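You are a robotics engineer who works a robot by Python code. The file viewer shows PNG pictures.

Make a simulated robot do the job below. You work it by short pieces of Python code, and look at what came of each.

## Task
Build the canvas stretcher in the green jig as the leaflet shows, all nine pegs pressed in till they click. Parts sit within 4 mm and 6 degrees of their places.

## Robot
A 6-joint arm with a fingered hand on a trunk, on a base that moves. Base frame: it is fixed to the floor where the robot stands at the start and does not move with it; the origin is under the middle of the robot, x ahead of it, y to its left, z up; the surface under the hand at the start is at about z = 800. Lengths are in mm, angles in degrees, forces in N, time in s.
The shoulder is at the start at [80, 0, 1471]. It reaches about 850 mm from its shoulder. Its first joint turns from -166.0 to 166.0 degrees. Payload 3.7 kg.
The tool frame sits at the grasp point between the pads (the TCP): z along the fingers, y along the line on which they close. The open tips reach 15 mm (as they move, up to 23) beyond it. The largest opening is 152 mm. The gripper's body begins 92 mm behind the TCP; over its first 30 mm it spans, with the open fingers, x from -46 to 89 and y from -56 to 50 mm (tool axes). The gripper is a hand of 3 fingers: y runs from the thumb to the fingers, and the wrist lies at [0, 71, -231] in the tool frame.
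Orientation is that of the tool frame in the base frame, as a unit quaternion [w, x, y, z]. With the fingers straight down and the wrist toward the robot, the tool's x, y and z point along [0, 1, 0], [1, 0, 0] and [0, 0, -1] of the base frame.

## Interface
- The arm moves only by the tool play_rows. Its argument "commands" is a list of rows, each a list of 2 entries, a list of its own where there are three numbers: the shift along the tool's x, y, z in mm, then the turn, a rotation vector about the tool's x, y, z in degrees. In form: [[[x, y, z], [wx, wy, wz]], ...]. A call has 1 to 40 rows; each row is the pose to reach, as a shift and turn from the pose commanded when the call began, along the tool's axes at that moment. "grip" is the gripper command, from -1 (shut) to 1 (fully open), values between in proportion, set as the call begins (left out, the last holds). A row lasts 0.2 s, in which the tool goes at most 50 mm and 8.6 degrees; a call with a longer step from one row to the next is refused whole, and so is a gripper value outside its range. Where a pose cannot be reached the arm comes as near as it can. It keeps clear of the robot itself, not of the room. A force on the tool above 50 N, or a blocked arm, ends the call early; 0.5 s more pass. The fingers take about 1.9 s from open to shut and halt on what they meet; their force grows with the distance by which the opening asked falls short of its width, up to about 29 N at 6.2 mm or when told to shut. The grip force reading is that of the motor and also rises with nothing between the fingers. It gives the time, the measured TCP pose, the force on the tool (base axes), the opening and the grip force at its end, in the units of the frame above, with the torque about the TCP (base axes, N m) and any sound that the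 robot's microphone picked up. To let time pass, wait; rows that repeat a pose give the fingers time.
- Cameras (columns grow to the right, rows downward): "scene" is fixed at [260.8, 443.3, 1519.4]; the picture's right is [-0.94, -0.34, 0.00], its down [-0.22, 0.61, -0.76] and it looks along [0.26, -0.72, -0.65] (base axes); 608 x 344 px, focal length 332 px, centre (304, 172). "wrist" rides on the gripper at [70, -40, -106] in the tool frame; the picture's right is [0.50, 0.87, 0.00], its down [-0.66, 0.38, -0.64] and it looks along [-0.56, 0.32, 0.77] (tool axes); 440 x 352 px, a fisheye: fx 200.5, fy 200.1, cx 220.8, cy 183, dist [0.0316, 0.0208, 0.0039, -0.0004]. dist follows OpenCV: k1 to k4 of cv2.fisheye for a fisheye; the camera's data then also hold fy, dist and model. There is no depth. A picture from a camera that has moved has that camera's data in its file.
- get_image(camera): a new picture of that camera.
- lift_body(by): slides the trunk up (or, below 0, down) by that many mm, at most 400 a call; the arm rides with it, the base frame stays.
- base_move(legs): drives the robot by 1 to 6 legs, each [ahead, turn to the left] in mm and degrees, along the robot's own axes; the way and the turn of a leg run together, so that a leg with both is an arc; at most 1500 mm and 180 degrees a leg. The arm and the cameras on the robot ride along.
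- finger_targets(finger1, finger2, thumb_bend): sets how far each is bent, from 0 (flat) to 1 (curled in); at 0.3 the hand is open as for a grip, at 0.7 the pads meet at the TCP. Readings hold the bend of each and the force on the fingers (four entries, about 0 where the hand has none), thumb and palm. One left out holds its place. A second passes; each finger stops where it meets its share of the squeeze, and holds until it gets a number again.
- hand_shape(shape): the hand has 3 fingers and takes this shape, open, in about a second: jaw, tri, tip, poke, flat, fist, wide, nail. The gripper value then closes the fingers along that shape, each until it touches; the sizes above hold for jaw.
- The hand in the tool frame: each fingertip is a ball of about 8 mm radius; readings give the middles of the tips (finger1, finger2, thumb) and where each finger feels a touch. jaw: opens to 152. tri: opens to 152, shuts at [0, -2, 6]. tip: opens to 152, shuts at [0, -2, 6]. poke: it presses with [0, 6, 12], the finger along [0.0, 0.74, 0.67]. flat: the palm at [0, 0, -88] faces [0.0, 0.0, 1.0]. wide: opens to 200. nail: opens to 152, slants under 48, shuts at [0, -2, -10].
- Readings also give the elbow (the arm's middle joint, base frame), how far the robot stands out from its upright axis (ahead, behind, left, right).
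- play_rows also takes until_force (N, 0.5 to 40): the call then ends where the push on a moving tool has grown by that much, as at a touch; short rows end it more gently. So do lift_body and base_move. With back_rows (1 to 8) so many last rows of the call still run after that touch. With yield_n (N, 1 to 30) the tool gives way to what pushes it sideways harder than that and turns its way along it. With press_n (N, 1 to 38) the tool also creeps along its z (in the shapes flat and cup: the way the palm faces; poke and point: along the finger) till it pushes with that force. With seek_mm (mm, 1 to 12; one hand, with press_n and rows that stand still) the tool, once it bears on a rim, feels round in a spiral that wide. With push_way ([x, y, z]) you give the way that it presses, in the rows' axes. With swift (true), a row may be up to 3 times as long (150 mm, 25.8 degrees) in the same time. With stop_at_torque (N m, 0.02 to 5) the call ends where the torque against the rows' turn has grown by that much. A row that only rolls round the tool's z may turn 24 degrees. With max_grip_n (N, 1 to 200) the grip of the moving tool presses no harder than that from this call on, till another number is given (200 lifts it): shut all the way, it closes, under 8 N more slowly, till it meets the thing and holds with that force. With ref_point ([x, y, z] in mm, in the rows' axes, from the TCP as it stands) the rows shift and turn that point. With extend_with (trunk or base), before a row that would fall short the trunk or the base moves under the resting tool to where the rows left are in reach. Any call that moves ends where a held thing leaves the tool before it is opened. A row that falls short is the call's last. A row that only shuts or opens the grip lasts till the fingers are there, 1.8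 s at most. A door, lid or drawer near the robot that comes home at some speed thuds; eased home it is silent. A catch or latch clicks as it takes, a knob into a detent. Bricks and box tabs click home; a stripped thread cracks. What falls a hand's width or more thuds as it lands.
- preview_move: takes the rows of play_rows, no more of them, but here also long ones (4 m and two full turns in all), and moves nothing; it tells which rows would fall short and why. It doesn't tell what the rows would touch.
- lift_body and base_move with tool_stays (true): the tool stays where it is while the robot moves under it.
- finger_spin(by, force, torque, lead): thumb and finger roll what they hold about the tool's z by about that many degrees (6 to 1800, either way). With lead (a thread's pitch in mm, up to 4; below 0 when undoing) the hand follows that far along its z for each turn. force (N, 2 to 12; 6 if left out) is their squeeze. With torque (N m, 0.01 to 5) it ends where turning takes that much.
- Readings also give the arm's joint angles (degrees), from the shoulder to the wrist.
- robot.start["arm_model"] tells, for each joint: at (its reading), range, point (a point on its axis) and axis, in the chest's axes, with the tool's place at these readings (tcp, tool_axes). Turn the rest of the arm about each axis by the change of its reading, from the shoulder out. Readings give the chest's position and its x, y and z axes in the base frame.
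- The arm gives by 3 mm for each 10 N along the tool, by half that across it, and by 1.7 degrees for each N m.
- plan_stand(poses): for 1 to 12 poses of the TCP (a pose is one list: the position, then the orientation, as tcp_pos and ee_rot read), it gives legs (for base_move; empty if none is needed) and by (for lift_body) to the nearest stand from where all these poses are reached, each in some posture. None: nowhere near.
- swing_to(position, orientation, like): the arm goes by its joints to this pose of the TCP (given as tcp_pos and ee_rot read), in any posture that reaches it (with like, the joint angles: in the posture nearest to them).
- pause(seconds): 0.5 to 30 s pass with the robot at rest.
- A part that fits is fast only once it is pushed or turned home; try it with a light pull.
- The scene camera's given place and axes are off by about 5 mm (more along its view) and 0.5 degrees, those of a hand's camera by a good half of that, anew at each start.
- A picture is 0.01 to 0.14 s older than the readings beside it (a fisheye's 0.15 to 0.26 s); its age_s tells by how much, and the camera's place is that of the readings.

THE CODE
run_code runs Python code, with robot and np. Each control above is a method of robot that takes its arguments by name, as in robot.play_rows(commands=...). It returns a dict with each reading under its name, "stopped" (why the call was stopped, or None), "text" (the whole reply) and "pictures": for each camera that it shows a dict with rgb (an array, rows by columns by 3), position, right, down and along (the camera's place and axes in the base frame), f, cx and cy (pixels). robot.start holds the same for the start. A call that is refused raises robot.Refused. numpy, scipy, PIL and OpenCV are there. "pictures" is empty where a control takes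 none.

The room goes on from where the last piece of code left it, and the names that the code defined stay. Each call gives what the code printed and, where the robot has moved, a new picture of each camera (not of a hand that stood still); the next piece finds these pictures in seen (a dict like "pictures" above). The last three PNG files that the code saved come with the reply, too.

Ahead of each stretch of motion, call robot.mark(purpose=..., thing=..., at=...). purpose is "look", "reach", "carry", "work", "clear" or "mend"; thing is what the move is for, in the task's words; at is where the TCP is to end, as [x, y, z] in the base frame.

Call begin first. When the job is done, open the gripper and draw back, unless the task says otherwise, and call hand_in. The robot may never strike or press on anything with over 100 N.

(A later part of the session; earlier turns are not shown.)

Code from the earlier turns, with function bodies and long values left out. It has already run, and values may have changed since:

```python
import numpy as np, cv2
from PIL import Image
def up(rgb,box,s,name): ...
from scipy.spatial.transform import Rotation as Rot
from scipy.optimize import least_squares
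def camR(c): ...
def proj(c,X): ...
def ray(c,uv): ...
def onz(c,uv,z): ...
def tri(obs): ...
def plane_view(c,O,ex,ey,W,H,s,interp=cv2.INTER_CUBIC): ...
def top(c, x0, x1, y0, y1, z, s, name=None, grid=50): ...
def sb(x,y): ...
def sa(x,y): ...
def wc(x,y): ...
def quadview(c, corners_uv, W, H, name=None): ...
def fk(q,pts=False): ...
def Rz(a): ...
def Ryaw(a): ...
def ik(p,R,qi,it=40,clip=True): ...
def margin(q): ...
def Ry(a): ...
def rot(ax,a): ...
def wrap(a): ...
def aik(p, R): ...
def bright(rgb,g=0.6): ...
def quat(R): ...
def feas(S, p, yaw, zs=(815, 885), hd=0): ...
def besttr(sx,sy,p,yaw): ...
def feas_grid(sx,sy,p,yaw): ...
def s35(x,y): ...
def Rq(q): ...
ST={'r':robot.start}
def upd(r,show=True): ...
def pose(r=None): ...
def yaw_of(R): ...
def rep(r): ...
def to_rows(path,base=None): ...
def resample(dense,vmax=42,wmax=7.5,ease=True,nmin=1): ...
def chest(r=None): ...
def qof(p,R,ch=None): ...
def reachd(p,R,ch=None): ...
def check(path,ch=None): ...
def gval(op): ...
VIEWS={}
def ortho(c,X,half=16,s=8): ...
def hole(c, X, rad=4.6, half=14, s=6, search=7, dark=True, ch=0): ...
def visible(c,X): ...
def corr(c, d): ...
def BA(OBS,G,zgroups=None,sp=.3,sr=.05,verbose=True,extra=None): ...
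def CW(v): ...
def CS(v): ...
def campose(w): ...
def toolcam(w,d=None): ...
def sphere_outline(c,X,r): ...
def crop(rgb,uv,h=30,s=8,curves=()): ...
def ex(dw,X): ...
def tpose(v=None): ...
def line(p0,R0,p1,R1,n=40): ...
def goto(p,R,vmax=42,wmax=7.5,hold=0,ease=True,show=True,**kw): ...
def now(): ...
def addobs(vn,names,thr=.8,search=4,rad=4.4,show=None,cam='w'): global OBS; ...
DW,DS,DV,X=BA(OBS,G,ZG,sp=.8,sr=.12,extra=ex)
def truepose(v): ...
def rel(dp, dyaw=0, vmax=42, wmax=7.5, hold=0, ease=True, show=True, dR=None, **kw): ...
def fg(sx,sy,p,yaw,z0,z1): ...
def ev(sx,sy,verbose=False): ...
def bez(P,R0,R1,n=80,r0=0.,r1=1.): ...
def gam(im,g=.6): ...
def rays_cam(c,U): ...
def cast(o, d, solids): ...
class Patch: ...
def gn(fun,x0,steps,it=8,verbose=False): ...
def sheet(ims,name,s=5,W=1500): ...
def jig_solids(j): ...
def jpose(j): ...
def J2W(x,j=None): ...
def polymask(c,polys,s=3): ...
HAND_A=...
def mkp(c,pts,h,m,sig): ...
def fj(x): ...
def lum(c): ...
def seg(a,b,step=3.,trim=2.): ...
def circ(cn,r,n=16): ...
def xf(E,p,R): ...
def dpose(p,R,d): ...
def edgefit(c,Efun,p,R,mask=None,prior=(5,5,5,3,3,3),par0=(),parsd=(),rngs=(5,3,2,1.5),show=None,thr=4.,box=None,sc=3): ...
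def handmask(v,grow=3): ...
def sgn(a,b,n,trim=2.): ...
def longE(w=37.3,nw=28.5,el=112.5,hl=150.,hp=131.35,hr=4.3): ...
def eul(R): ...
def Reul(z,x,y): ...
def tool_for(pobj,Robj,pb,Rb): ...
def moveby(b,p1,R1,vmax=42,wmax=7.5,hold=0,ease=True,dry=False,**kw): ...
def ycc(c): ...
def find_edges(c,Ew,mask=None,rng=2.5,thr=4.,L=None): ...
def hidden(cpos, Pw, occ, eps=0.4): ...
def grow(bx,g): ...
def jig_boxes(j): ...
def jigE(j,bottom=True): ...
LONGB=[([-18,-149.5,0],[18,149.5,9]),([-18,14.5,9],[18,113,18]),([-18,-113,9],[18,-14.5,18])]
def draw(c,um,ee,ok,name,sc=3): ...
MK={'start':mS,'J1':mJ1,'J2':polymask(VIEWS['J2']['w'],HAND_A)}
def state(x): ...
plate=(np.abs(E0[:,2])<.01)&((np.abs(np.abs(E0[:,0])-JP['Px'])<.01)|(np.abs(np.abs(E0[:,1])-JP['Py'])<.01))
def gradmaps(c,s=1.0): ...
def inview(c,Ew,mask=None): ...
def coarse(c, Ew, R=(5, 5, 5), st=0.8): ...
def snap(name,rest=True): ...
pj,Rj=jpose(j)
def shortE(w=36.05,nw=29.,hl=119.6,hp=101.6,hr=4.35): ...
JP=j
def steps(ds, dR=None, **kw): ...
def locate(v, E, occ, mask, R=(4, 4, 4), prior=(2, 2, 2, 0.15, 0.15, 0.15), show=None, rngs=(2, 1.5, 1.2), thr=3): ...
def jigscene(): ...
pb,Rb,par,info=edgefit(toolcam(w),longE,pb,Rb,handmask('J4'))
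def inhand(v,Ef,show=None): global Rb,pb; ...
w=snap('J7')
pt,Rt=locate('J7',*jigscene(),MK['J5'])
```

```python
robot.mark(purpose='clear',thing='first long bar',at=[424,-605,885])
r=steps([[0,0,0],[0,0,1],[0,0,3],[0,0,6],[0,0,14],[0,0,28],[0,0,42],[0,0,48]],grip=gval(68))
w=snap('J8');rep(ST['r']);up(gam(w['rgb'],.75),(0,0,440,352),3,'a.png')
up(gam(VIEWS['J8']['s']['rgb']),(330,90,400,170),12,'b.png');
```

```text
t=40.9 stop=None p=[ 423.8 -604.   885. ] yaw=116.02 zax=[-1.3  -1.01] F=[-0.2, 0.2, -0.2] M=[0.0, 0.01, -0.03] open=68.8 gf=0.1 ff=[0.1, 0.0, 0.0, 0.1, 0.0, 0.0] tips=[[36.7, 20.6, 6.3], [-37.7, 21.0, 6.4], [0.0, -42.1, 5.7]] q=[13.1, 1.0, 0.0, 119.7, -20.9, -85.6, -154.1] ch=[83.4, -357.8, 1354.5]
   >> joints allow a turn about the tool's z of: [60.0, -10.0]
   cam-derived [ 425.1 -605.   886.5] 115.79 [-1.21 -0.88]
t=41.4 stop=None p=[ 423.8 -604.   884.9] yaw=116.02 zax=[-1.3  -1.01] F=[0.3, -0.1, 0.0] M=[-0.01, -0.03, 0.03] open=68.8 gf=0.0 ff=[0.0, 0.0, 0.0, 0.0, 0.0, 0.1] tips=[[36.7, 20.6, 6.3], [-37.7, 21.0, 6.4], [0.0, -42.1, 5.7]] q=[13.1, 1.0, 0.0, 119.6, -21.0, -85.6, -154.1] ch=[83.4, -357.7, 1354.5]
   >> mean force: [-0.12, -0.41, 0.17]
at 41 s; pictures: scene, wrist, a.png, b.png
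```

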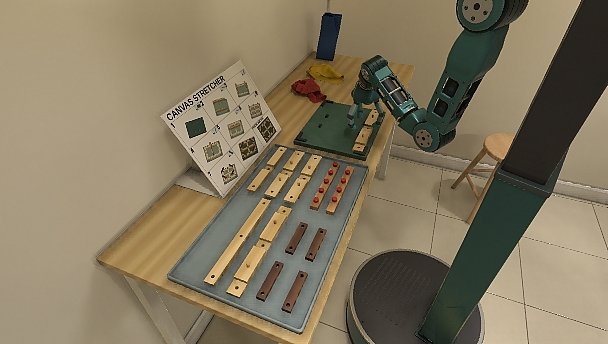

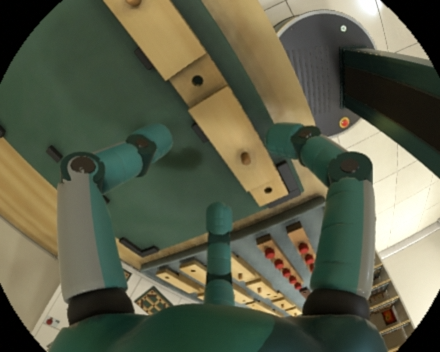

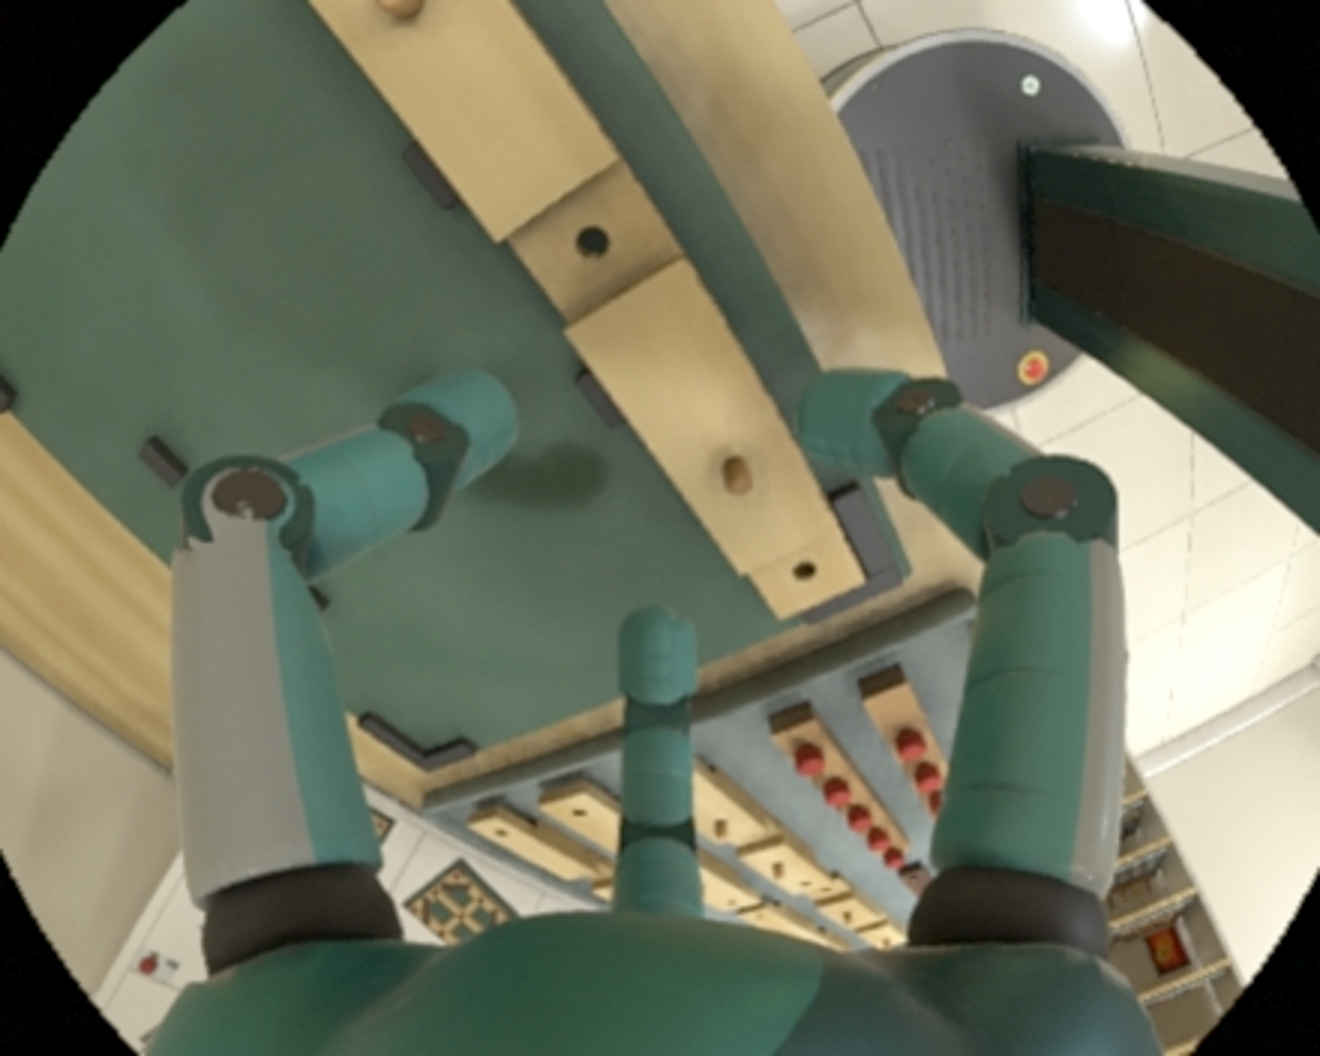

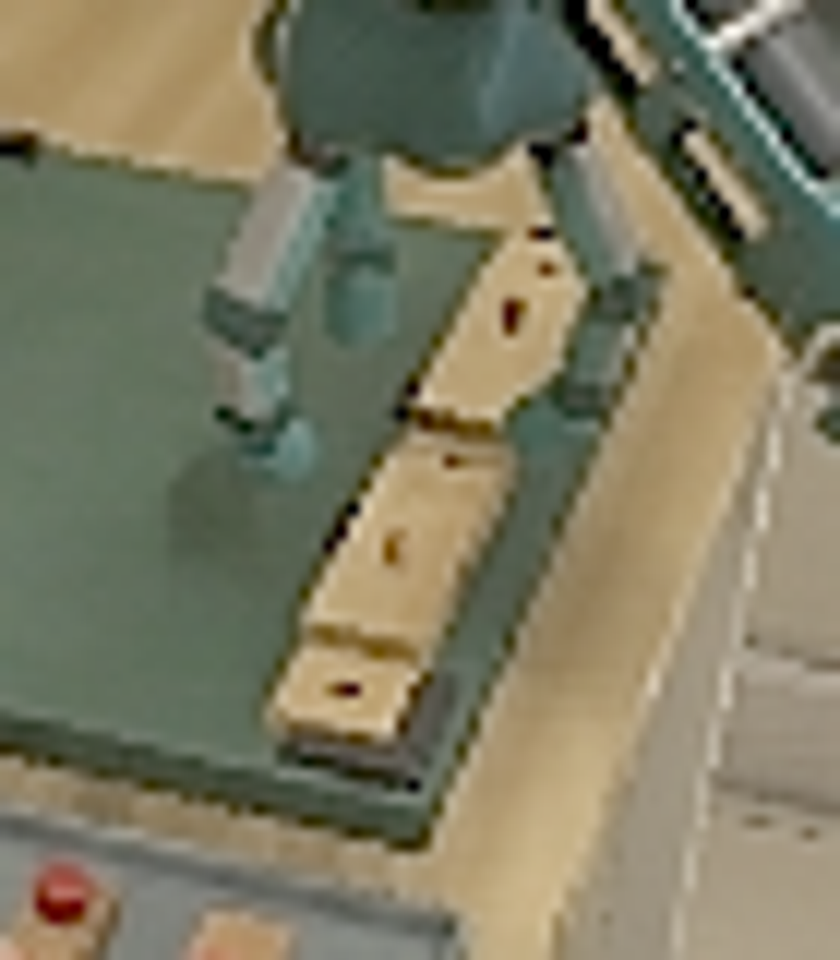

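```python
HAND_OPEN=[[(180,900),(165,540),(178,475),(240,445),(290,452),(380,400),(470,360),(525,400),(515,460),(440,535),(315,590),(350,700),(392,870),(392,1056),(180,1056)],
 [(607,595),(707,595),(712,1056),(602,1056)],[(788,400),(820,360),(960,370),(1050,448),(1125,470),(1140,900),(920,900),(935,700),(975,570),(890,490),(800,465)]]
def partmask(c,occ,g=2.0):
    # pixels not covered by the given parts (grown by g mm)
    H,W=c['rgb'].shape[:2];m=np.ones((H,W),np.uint8)
    for p,R,bx in occ:
        for lo,hi in grow(bx,g):
            ys=np.linspace(lo[1],hi[1],8)
            for y0,y1 in zip(ys[:-1],ys[1:]):
                P_=np.array([[a,b,z] for a in(lo[0],(lo[0]+hi[0])/2,hi[0]) for b in(y0,y1) for z in(lo[2],hi[2])])@R.T+p
                if ((P_-c['position'])@c['along']).min()<-20: continue
                cv2.fillConvexPoly(m,cv2.convexHull(np.int32(np.round(proj(c,P_)))),0)
    return m.astype(bool)
PARTS={'A':(J2W([-101.3,-.5,0]),jpose(JP)[1])}
mh=polymask(w,HAND_OPEN);MK['J8']=mh&partmask(CW('J8'),[(*PARTS['A'],LONGB)],1.5)
pt,Rt=locate('J8',*jigscene(),MK['J8'],show='a.png')
p_,R_,par,info=edgefit(CW('J8'),longE,*PARTS['A'],mh,rngs=(3,2,1.5),show='b.png');print(Rj.T@(p_-pj),eul(Rj.T@R_),info)
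PARTS['A']=(p_,R_)
```

```text
J8 located [ 424.6 -603.6  887.1] 115.68 [-1.17 -1.15] d [ 1.81  1.6  -0.03  0.19 -0.26 -0.07] n 196 inl 0.92
[-100.88126377    0.04674305    1.08645197] [-0.05 -0.52 -1.82] {'n': 163, 'med': 0.18, 'inl': 0.92, 'd': array([ 0.42,  0.55,  1.09, -0.52, -1.82, -0.04])}
at 41 s; pictures: a.png, b.png
```

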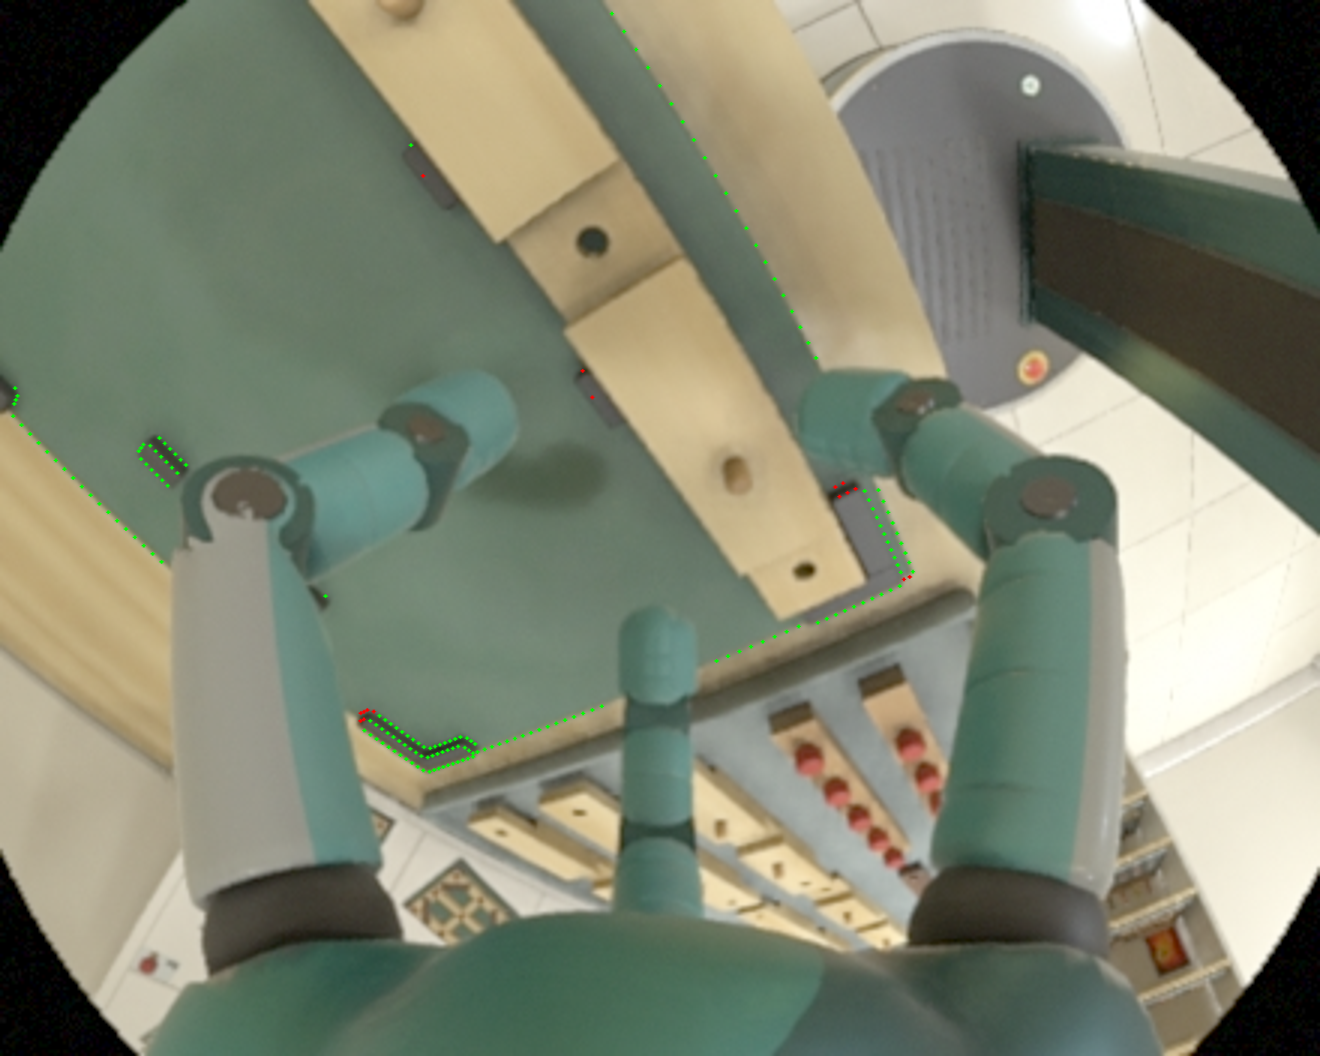

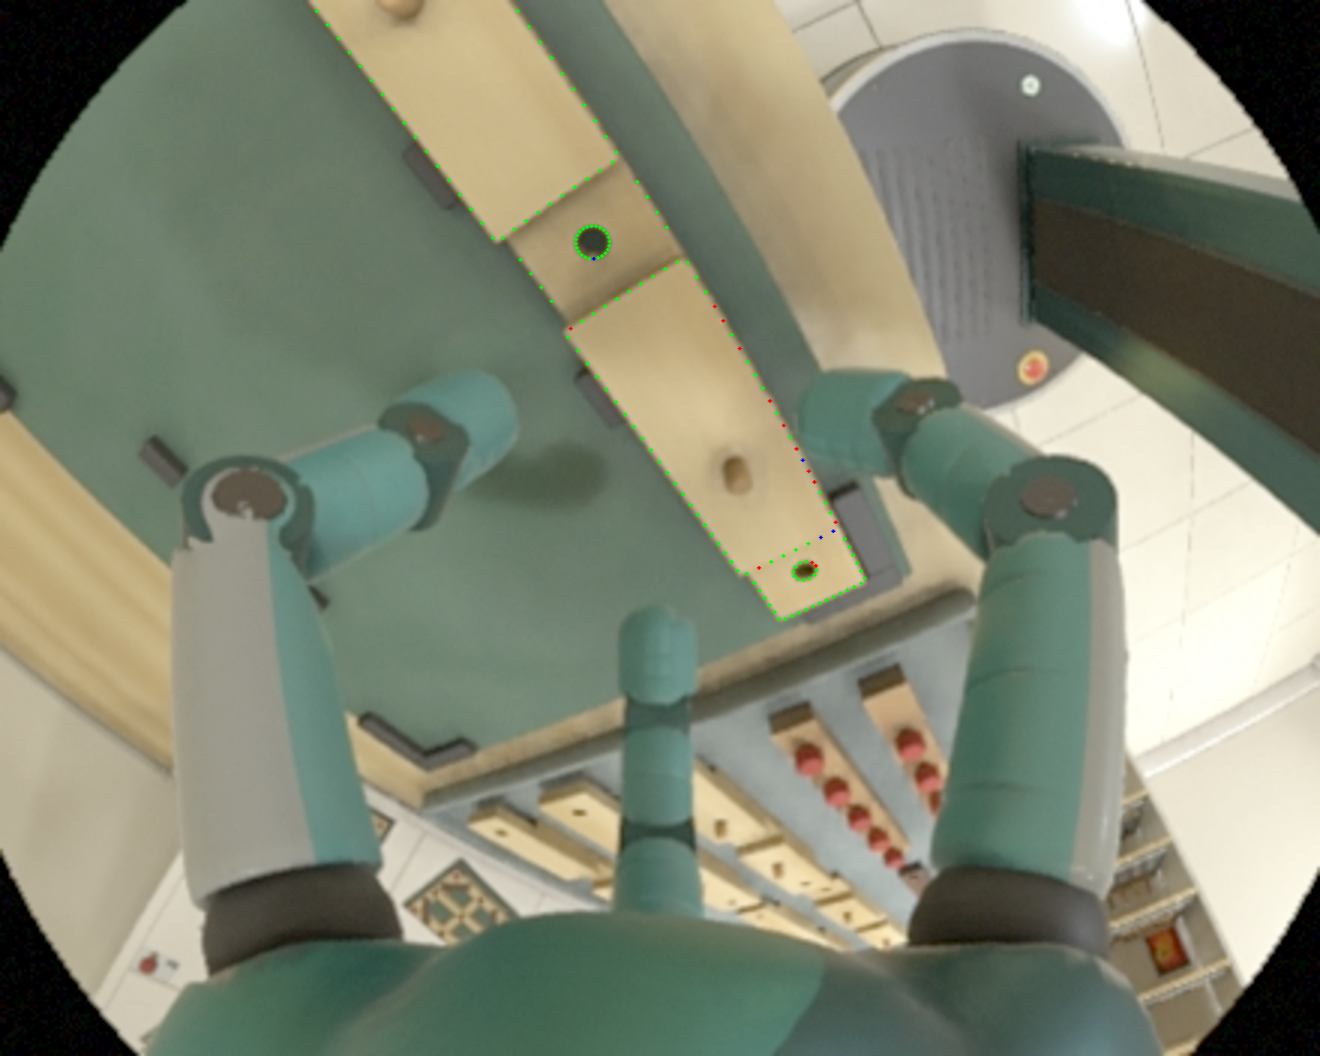

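```python
def jointfit(vs,keys,parts,pprior,masks,pmasks,rngs=(1.5,1.2,1.2),show=None,crot=.3,sp=1.2,sr=.1,kprior=2):
    # parts: {name:(Efun,boxes)}; pmasks: {view:(mask,[names])}
    n=len(keys);pn=list(parts);m=6*len(pn);c0={v:corr(VIEWS[v]['w'],DW) for v in vs}
    x=np.r_[[JP[k] for k in keys],np.zeros(m),np.zeros(3),np.concatenate([DV.get(v,np.zeros(6)) for v in vs])];x0=x.copy();x0[n+m:]=0
    def state(x):
        j=dict(JP);j.update(zip(keys,x));pj,Rj=jpose(j)
        PP={k:(lambda a:(pj+Rj@a[0],Rj@a[1]))(dpose(*JL[k],x[n+6*i:n+6*i+6])) for i,k in enumerate(pn)}
        d={v:x[n+m+3+6*i:n+m+9+6*i] for i,v in enumerate(vs)}
        return j,PP,{v:corr(c0[v],d[v]) for v in vs},d
    PE={k:parts[k][0]() for k in pn}
    for rng in rngs:
        j,PP,cs,d=state(x);E=xf(jigE(j),*jpose(j));F=[]
        for v in vs:
            occ=[(*jpose(j),grow(jig_boxes(j),-.1))]
            u,nn,ok,st=find_edges(cs[v],E,masks[v],rng,3);ok&=~hidden(cs[v]['position'],E[:,:3],occ)
            if v=='start': ok&=plate&(E[:,1]<-560)
            F.append((v,None,u,nn,ok))
            if v in pmasks:
                occ=occ+[(*PP[k],grow(parts[k][1],-.15)) for k in pmasks[v][1]]
                for k in pmasks[v][1]:
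                    Ek=xf(PE[k],*PP[k]);u,nn,ok,st=find_edges(cs[v],Ek,pmasks[v][0],rng,4);ok&=~hidden(cs[v]['position'],Ek[:,:3],occ);F.append((v,k,u,nn,ok))
        def f(x,det=False):
            j,PP,cs,d=state(x);E=xf(jigE(j),*jpose(j))
            r=[((proj(cs[v],(E if k is None else xf(PE[k],*PP[k]))[ok,:3])-u[ok])*nn[ok]).sum(1)/.4 for v,k,u,nn,ok in F]
            if det: return r
            cr=x[n+m:n+m+3];r+=[(x[:n]-x0[:n])/kprior,x[n:n+m]/np.concatenate([pprior[k] for k in pn]),cr/crot]
            for v in vs: r+=[(d[v]-DV['start'])/[.1,.1,.1,.01,.01,.01]] if v=='start' else [d[v][:3]/sp,(d[v][3:]-cr)/sr]
            return np.concatenate(r)
        s=least_squares(f,x,loss='soft_l1',f_scale=1.2);x=s.x
    j,PP,cs,d=state(x);pj,Rj=jpose(j)
    print('cost %.1f'%s.cost,{k:round(float(j[k]),2) for k in keys},'common rot',np.round(x[n+m:n+m+3],2))
    for v in vs: print(' ',v,np.round(d[v],2))
    for k in pn: print(' ',k,np.round(Rj.T@(PP[k][0]-pj),2),eul(Rj.T@PP[k][1]))
    if show:
        um=[];ee=[]
        for (v,k,u,nn,ok),e in zip(F,f(x,True)):
            if v==show: um.append(u[ok]);ee.append(e*.4)
        um=np.vstack(um);draw(cs[show],um,np.concatenate(ee),np.ones(len(um),bool),'a.png')
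    return j,PP,d
def longE2():
    # as longE, with the lower edges of the sides too
    E=longE();h=18.02
    return np.vstack([E]+[sgn([a*h,-105,0],[a*h,105,0],40) for a in(1,-1)])
JL={'A':(np.array([-101.3,0,0]),np.eye(3))}
MK['J7']=MK['J6']=MK['J5']
keys=[k for k in JP if k!='T']
for pr in([2,2,.01,.01,.01,1],[2,2,3,2,3,1]):
    j,PP,d=jointfit(['start','J1','J3','J7','J8'],keys,{'A':(longE2,LONGB)},{'A':pr},MK,{'J8':(mh,['A'])},show='J8')
    if pr[2]<.1: flat=(j,PP,d)
```

```text
cost 149.7 {'cx': 511.06, 'cy': -659.31, 'a': -2.53, 'zt': 820.81, 'Px': 137.23, 'Py': 165.91, 'Ix': 121.39, 'Iy': 151.11, 'ws': 11.09, 'hs': 5.93, 'ex': 91.36, 'ey': 110.75, 'Kx': 84.6, 'wk': 10.03, 'Ky': 39.57, 'lk': 10.02} common rot [ 0.22 -0.28 -0.04]
  start [-0.06 -0.11  0.34 -0.03 -0.02 -0.05]
  J1 [ 0.22 -0.08  1.37  0.17 -0.16  0.03]
  J3 [ 0.48 -0.13 -0.45  0.24 -0.34 -0.05]
  J7 [ 0.05  0.27 -0.93  0.23 -0.34 -0.11]
  J8 [ 1.05  0.65 -0.45  0.25 -0.26 -0.04]
  A [-100.97    0.12    0.  ] [ 0.07 -0.   -0.  ]
cost 121.5 {'cx': 511.07, 'cy': -659.51, 'a': -2.54, 'zt': 820.65, 'Px': 137.34, 'Py': 165.96, 'Ix': 121.48, 'Iy': 151.2, 'ws': 11.08, 'hs': 5.91, 'ex': 91.33, 'ey': 110.78, 'Kx': 84.68, 'wk': 10.07, 'Ky': 39.54, 'lk': 10.01} common rot [ 0.22 -0.33 -0.05]
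  start [-0.06 -0.1   0.34 -0.03 -0.02 -0.05]
  J1 [ 0.34 -0.25  1.41  0.17 -0.2   0.03]
  J3 [ 0.57 -0.32 -0.39  0.25 -0.37 -0.06]
  J7 [ 0.11  0.08 -0.89  0.23 -0.37 -0.11]
  J8 [ 1.45  0.46 -0.21  0.26 -0.36 -0.06]
  A [-100.87    0.16    0.96] [-0.   -0.49 -2.6 ]
at 41 s; pictures: a.png
```

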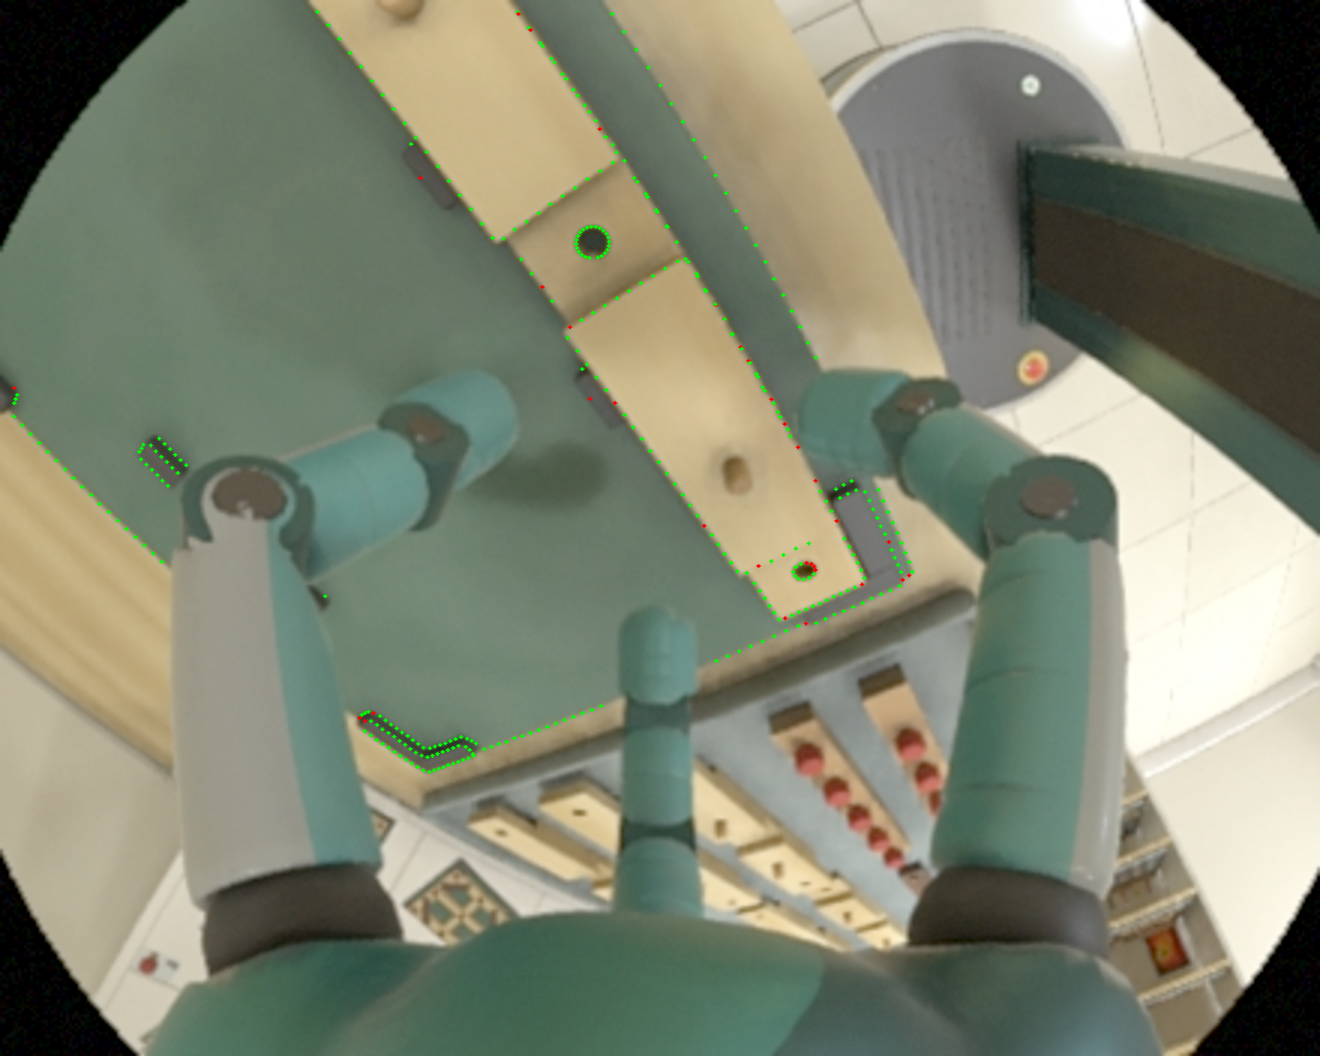

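```python
JP=dict(flat[0]);JP.update(Pn=138.3,Pf=136.1,Pl=166.,Pr=166.,cx=JP['cx']+1.1,Kx=83.45,Ix=120.5)
def jigE(j,bottom=True):
    Ix,Iy,ws,hs,ex_,ey,Kx,wk,Ky,lk,Px,Py=[j[k] for k in 'Ix Iy ws hs ex ey Kx wk Ky lk Px Py'.split()];E=[]
    for a in(1,-1):
        px=j['Pf'] if a>0 else -j['Pn'];py=j['Pl'] if a>0 else -j['Pr']
        E+=[sgn([px,-160,0],[px,160,0],60),sgn([-130,py,0],[130,py,0],50)]
        for b in(1,-1):
            Lp=[(Ix,ey),(Ix+ws,ey),(Ix+ws,Iy+ws),(ex_,Iy+ws),(ex_,Iy),(Ix,Iy)];Kp=[(Kx,Ky-lk),(Kx,Ky+lk),(Kx-wk,Ky+lk),(Kx-wk,Ky-lk)]
            for poly,ns in((Lp,(3,12,10,3,7,10)),(Kp,(6,3,6,3))):
                for i in range(len(poly)):
                    u_,v_=poly[i],poly[(i+1)%len(poly)]
                    for z in((hs,0) if bottom else (hs,)): E.append(sgn([a*u_[0],b*u_[1],z],[a*v_[0],b*v_[1],z],ns[i],2.5))
    return np.vstack(E)
def jig_boxes(j): return [(s[1],s[2]) for s in jig_solids(j)[2:]]
for v in flat[2]: DV[v]=flat[2][v]
JL={'A':(np.array([-102.,0,0]),np.eye(3))}
MK['J8']=mh&partmask(CW('J8'),[(*flat[1]['A'],LONGB)],1.0)
keys=[k for k in JP if k not in('T','Px','Py')]
for pr in([2,2,.01,.01,.01,1],[2,2,3,2,3,1]):
    j,PP,d=jointfit(['start','J1','J3','J7','J8'],keys,{'A':(longE2,LONGB)},{'A':pr},MK,{'J8':(mh,['A'])},show='J8',rngs=(2,1.5,1.2))
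    if pr[2]<.1: flat=(j,PP,d)
Image.fromarray(gam(top(corr(VIEWS['J8']['w'],DW+d['J8']),370,470,-760,-480,826.7,5,grid=10))).save('b.png')
```

```text
cost 155.9 {'cx': 511.99, 'cy': -659.22, 'a': -2.53, 'zt': 821.36, 'Ix': 121.63, 'Iy': 151.15, 'ws': 11.39, 'hs': 5.74, 'ex': 91.3, 'ey': 110.78, 'Kx': 83.89, 'wk': 10.24, 'Ky': 39.84, 'lk': 10.04, 'Pn': 137.95, 'Pf': 136.04, 'Pl': 166.03, 'Pr': 165.09} common rot [ 0.09 -0.29  0.01]
  start [-0.06 -0.11  0.36 -0.03 -0.02 -0.05]
  J1 [ 0.16  0.03  0.98  0.07 -0.2   0.05]
  J3 [ 0.26 -0.01 -0.74  0.12 -0.34  0.03]
  J7 [-0.2   0.48 -1.27  0.13 -0.34 -0.03]
  J8 [ 0.92  0.4  -0.84  0.07 -0.29  0.01]
  A [-101.83   -0.07    0.  ] [-0.02 -0.   -0.  ]
cost 125.5 {'cx': 512.07, 'cy': -659.29, 'a': -2.54, 'zt': 820.82, 'Ix': 121.8, 'Iy': 151.39, 'ws': 11.48, 'hs': 5.74, 'ex': 91.44, 'ey': 111.01, 'Kx': 84.06, 'wk': 10.25, 'Ky': 39.91, 'lk': 10.07, 'Pn': 138.24, 'Pf': 136.27, 'Pl': 166.31, 'Pr': 165.88} common rot [ 0.1  -0.3   0.02]
  start [-0.05 -0.11  0.35 -0.03 -0.02 -0.05]
  J1 [ 0.29 -0.14  1.01  0.08 -0.2   0.06]
  J3 [ 0.34 -0.27 -0.66  0.13 -0.34  0.04]
  J7 [-0.07  0.2  -1.12  0.15 -0.35 -0.02]
  J8 [ 1.15  0.14 -0.69  0.07 -0.32  0.01]
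  A [-101.8    -0.18    1.02] [-0.03 -0.29 -2.6 ]
at 41 s; pictures: a.png, b.png
```

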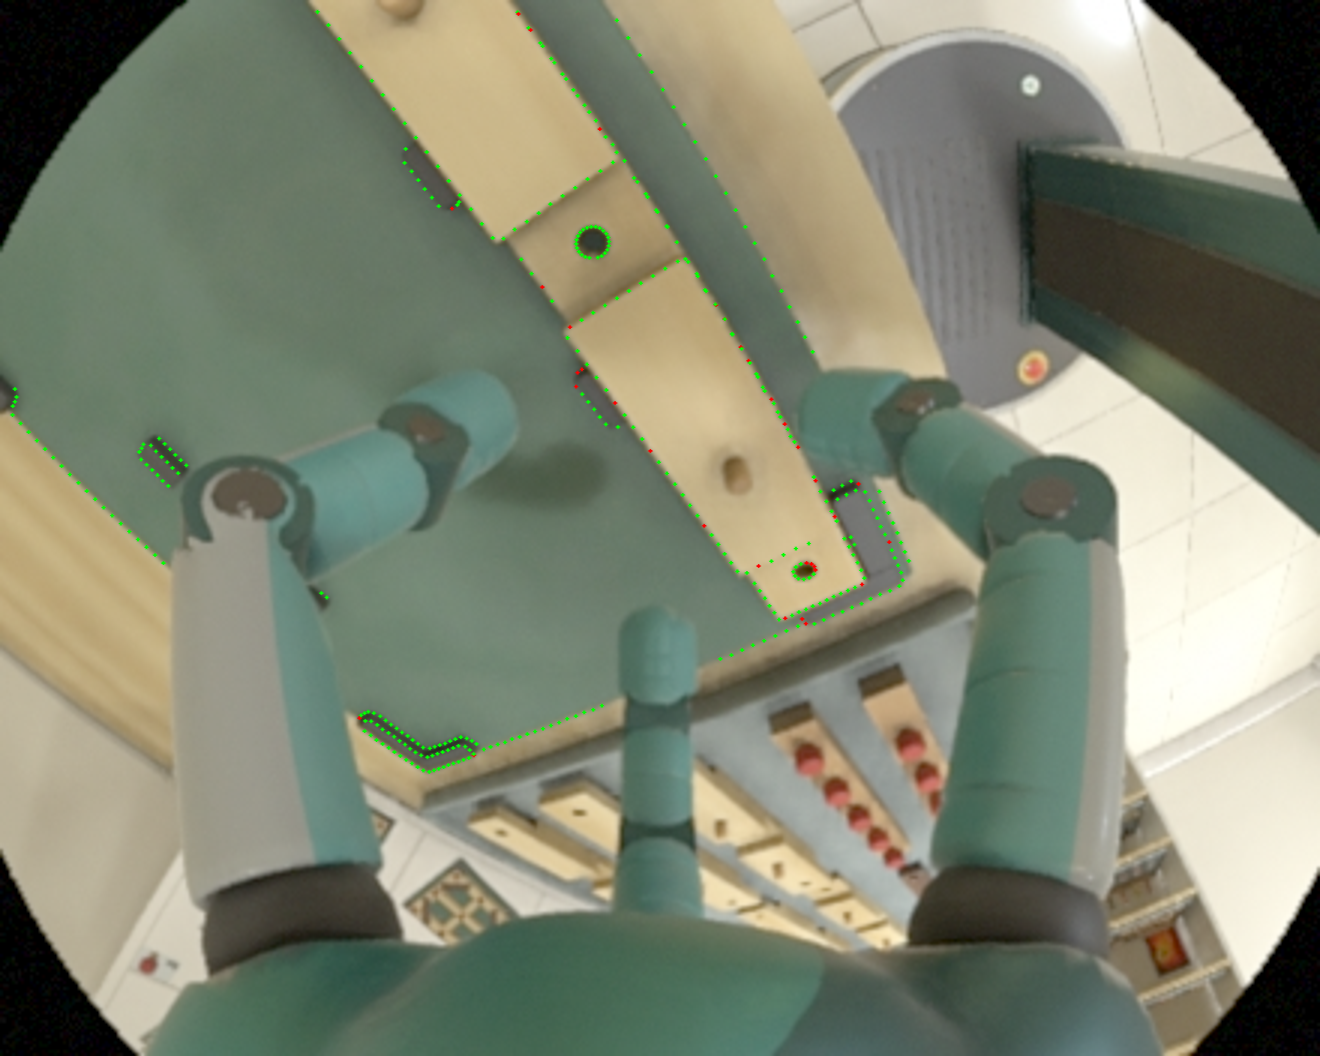

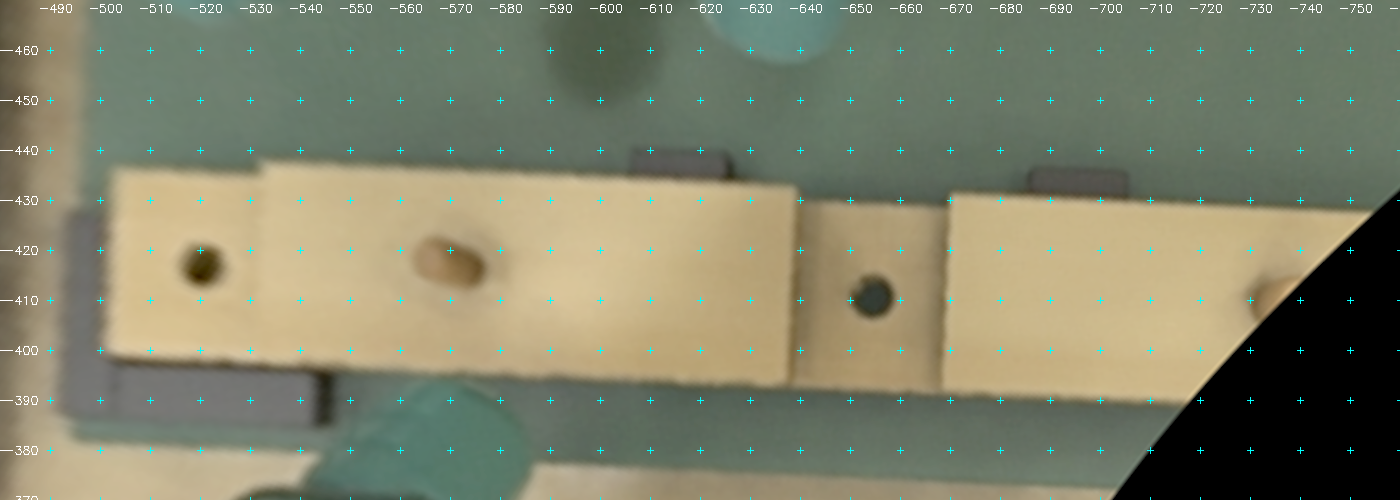

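```python
JP=dict(flat[0]);pj,Rj=jpose(JP)
for v in flat[2]: DV[v]=flat[2][v]
PARTS['A']=flat[1]['A'];JL['A']=(Rj.T@(PARTS['A'][0]-pj),Rj.T@PARTS['A'][1])
def arcpath(p0,R0,p1,R1,zc,up0=0.,dn1=0.,via=None,n=120,yawdir=None):
    # rise by up0 straight, sweep across at height zc, come down the last dn1 straight
    p0=np.array(p0,float);p1=np.array(p1,float);a=p0+[0,0,up0];b=p1+[0,0,dn1];D=np.linalg.norm((b-a)[:2])
    t=np.linspace(0,1,n);k=min(.45,55/max(D,1))
    def rise(s): s=np.clip(s/k,0,1);return np.sqrt(1-(1-s)**2)
    s=(1-np.cos(np.pi*t))/2
    xy=a[:2]+(b-a)[:2]*s[:,None]
    if via is not None: xy=xy+np.array(via,float)*(4*s*(1-s))[:,None]
    z=np.where(s<.5,a[2]+(zc-a[2])*rise(s),b[2]+(zc-b[2])*rise(1-s))
    rv=Rot.from_matrix(R0.T@R1).as_rotvec()
    d=[(p0,R0)] if up0 else []
    d+=[(np.r_[xy[i],z[i]],R0@Rot.from_rotvec(rv*s[i]).as_matrix()) for i in range(n)]
    if dn1: d.append((p1,R1))
    return d
def travel(b,p1,R1,zc,up0=0.,dn1=0.,via=None,vmax=44,dry=False,**kw):
    path=resample(arcpath(*b,p1,R1,zc,up0,dn1,via),vmax,7.5);check(path)
    if dry: print(robot.preview_move(commands=to_rows(path,b))['text']);return path
    return upd(robot.play_rows(commands=to_rows(path,b),**kw))
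def grasp_pose(pp,Rp,s,off,lone,z):
    # pp,Rp: part pose (y along it); lone: 'f1' (near side) or 'th' (far side)
    a=np.degrees(np.arctan2(Rp[1,0],Rp[0,0]));sg=1 if lone=='f1' else -1
    p=pp+Rz(a)@np.array([sg*off,s,0]);p[2]=z
    return p,Ryaw(a+(120 if lone=='f1' else 180))
pB=X['B1']-[0,0,9];RB=Rz(-2.2)
pg,Rg=grasp_pose(pB,RB,-65,11.5,'f1',858)
print(pg,qof(pg,Rg),reachd(pg-[0,0,35],Rg))
path=travel(truepose('J8'),pg,Rg,887,dry=True)
print([np.round(qof(*q)).astype(int).tolist() for q in path])
```

```text
[566.79972165 -91.35726734 858.        ] [-63.0205333   42.24589297   0.          47.33321215 -38.9021948  -99.67123302 -77.59352766] 598.1522106431338
rows 15 min joint margin 3.6 max reach 581.3
every row is in reach
fingertips at the last pose, as now bent (base frame): [[521.0, -89.0, 852.0], [586.0, -54.0, 852.0], [583.0, -127.0, 852.0]]
[[10, 0, 0, 120, -23, -86, -152], [5, 0, 0, 121, -26, -88, -147], [-4, -1, 0, 122, -30, -92, -141], [-13, -1, 0, 122, -34, -96, -134], [-21, 1, 0, 120, -37, -100, -128], [-29, 3, 0, 117, -40, -103, -123], [-36, 6, 0, 113, -42, -106, -118], [-42, 10, 0, 109, -43, -109, -113], [-47, 14, 0, 103, -44, -111, -108], [-51, 19, 0, 96, -44, -111, -103], [-55, 24, 0, 87, -43, -111, -98], [-58, 29, 0, 78, -42, -110, -93], [-61, 36, 0, 65, -41, -107, -86], [-63, 41, 0, 53, -39, -103, -81], [-63, 42, 0, 47, -39, -100, -78]]
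at 41 s; pictures: scene, wrist
```

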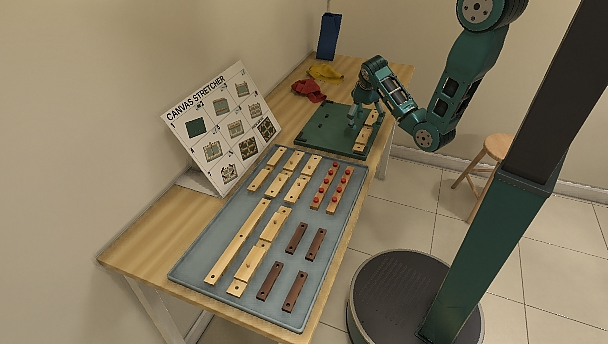

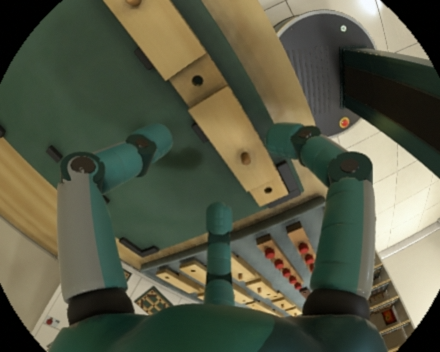

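```python
robot.mark(purpose='reach',thing='second long bar',at=[567,-91,824])
r=upd(robot.play_rows(commands=to_rows(path,truepose('J8'))));now()
w=snap('B1');up(gam(w['rgb'],.75),(0,0,440,352),3,'a.png')
def findpart(v,Ef,p,R,boxes,mask,Rr=(5,5,4),prior=(3,3,3,.15,.15,2),show=None,rngs=(2.5,1.8,1.3)):
    # pose of a lying part as seen from view v (camera pose as read)
    c=CW(v);E0=Ef();Ew=xf(E0,p,R);ok=inview(c,Ew,mask)&~hidden(c['position'],Ew[:,:3],[(p,R,grow(boxes,-.15))])
    d,sc=coarse(c,Ew[ok],Rr);p=p+d
    Ew=xf(E0,p,R);vis=~hidden(c['position'],Ew[:,:3],[(p,R,grow(boxes,-.15))])
    p,R,par,info=edgefit(c,lambda:E0[vis],p,R,mask,prior=prior,rngs=rngs,show=show)
    print('part',np.round(p,2),eul(R),'coarse',np.round(d,1),info['n'],info['inl']);return p,R
mh=polymask(w,HAND_OPEN)
pB,RB=findpart('B1',longE,pB,RB,LONGB,mh,show='b.png')
```

```text
t=44.9 stop=None p=[563.5 -90.5 857.6] yaw=117.91 zax=[-0.28  0.17] F=[0.6, 0.2, -1.0] M=[-0.02, -0.02, 0.01] open=68.8 gf=0.0 ff=[0.1, 0.0, 0.0, 0.1, 0.0, 0.1] tips=[[36.7, 20.6, 6.3], [-37.7, 21.0, 6.4], [0.0, -42.1, 5.7]] q=[-63.2, 41.5, 0.0, 49.0, -38.8, -100.5, -78.2] ch=[83.4, -357.5, 1354.5]
   >> joints allow a turn about the tool's z of: [30.0, -90.0]
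   cam-derived [564.3 -90.6 857.4] 117.97 [-0.19  0.15]
part [557.28 -26.76 805.77] [-2.27  0.22 -0.72] coarse [-1.  -1.  -0.8] 214 0.97
at 45 s; pictures: scene, wrist, a.png, b.png
```

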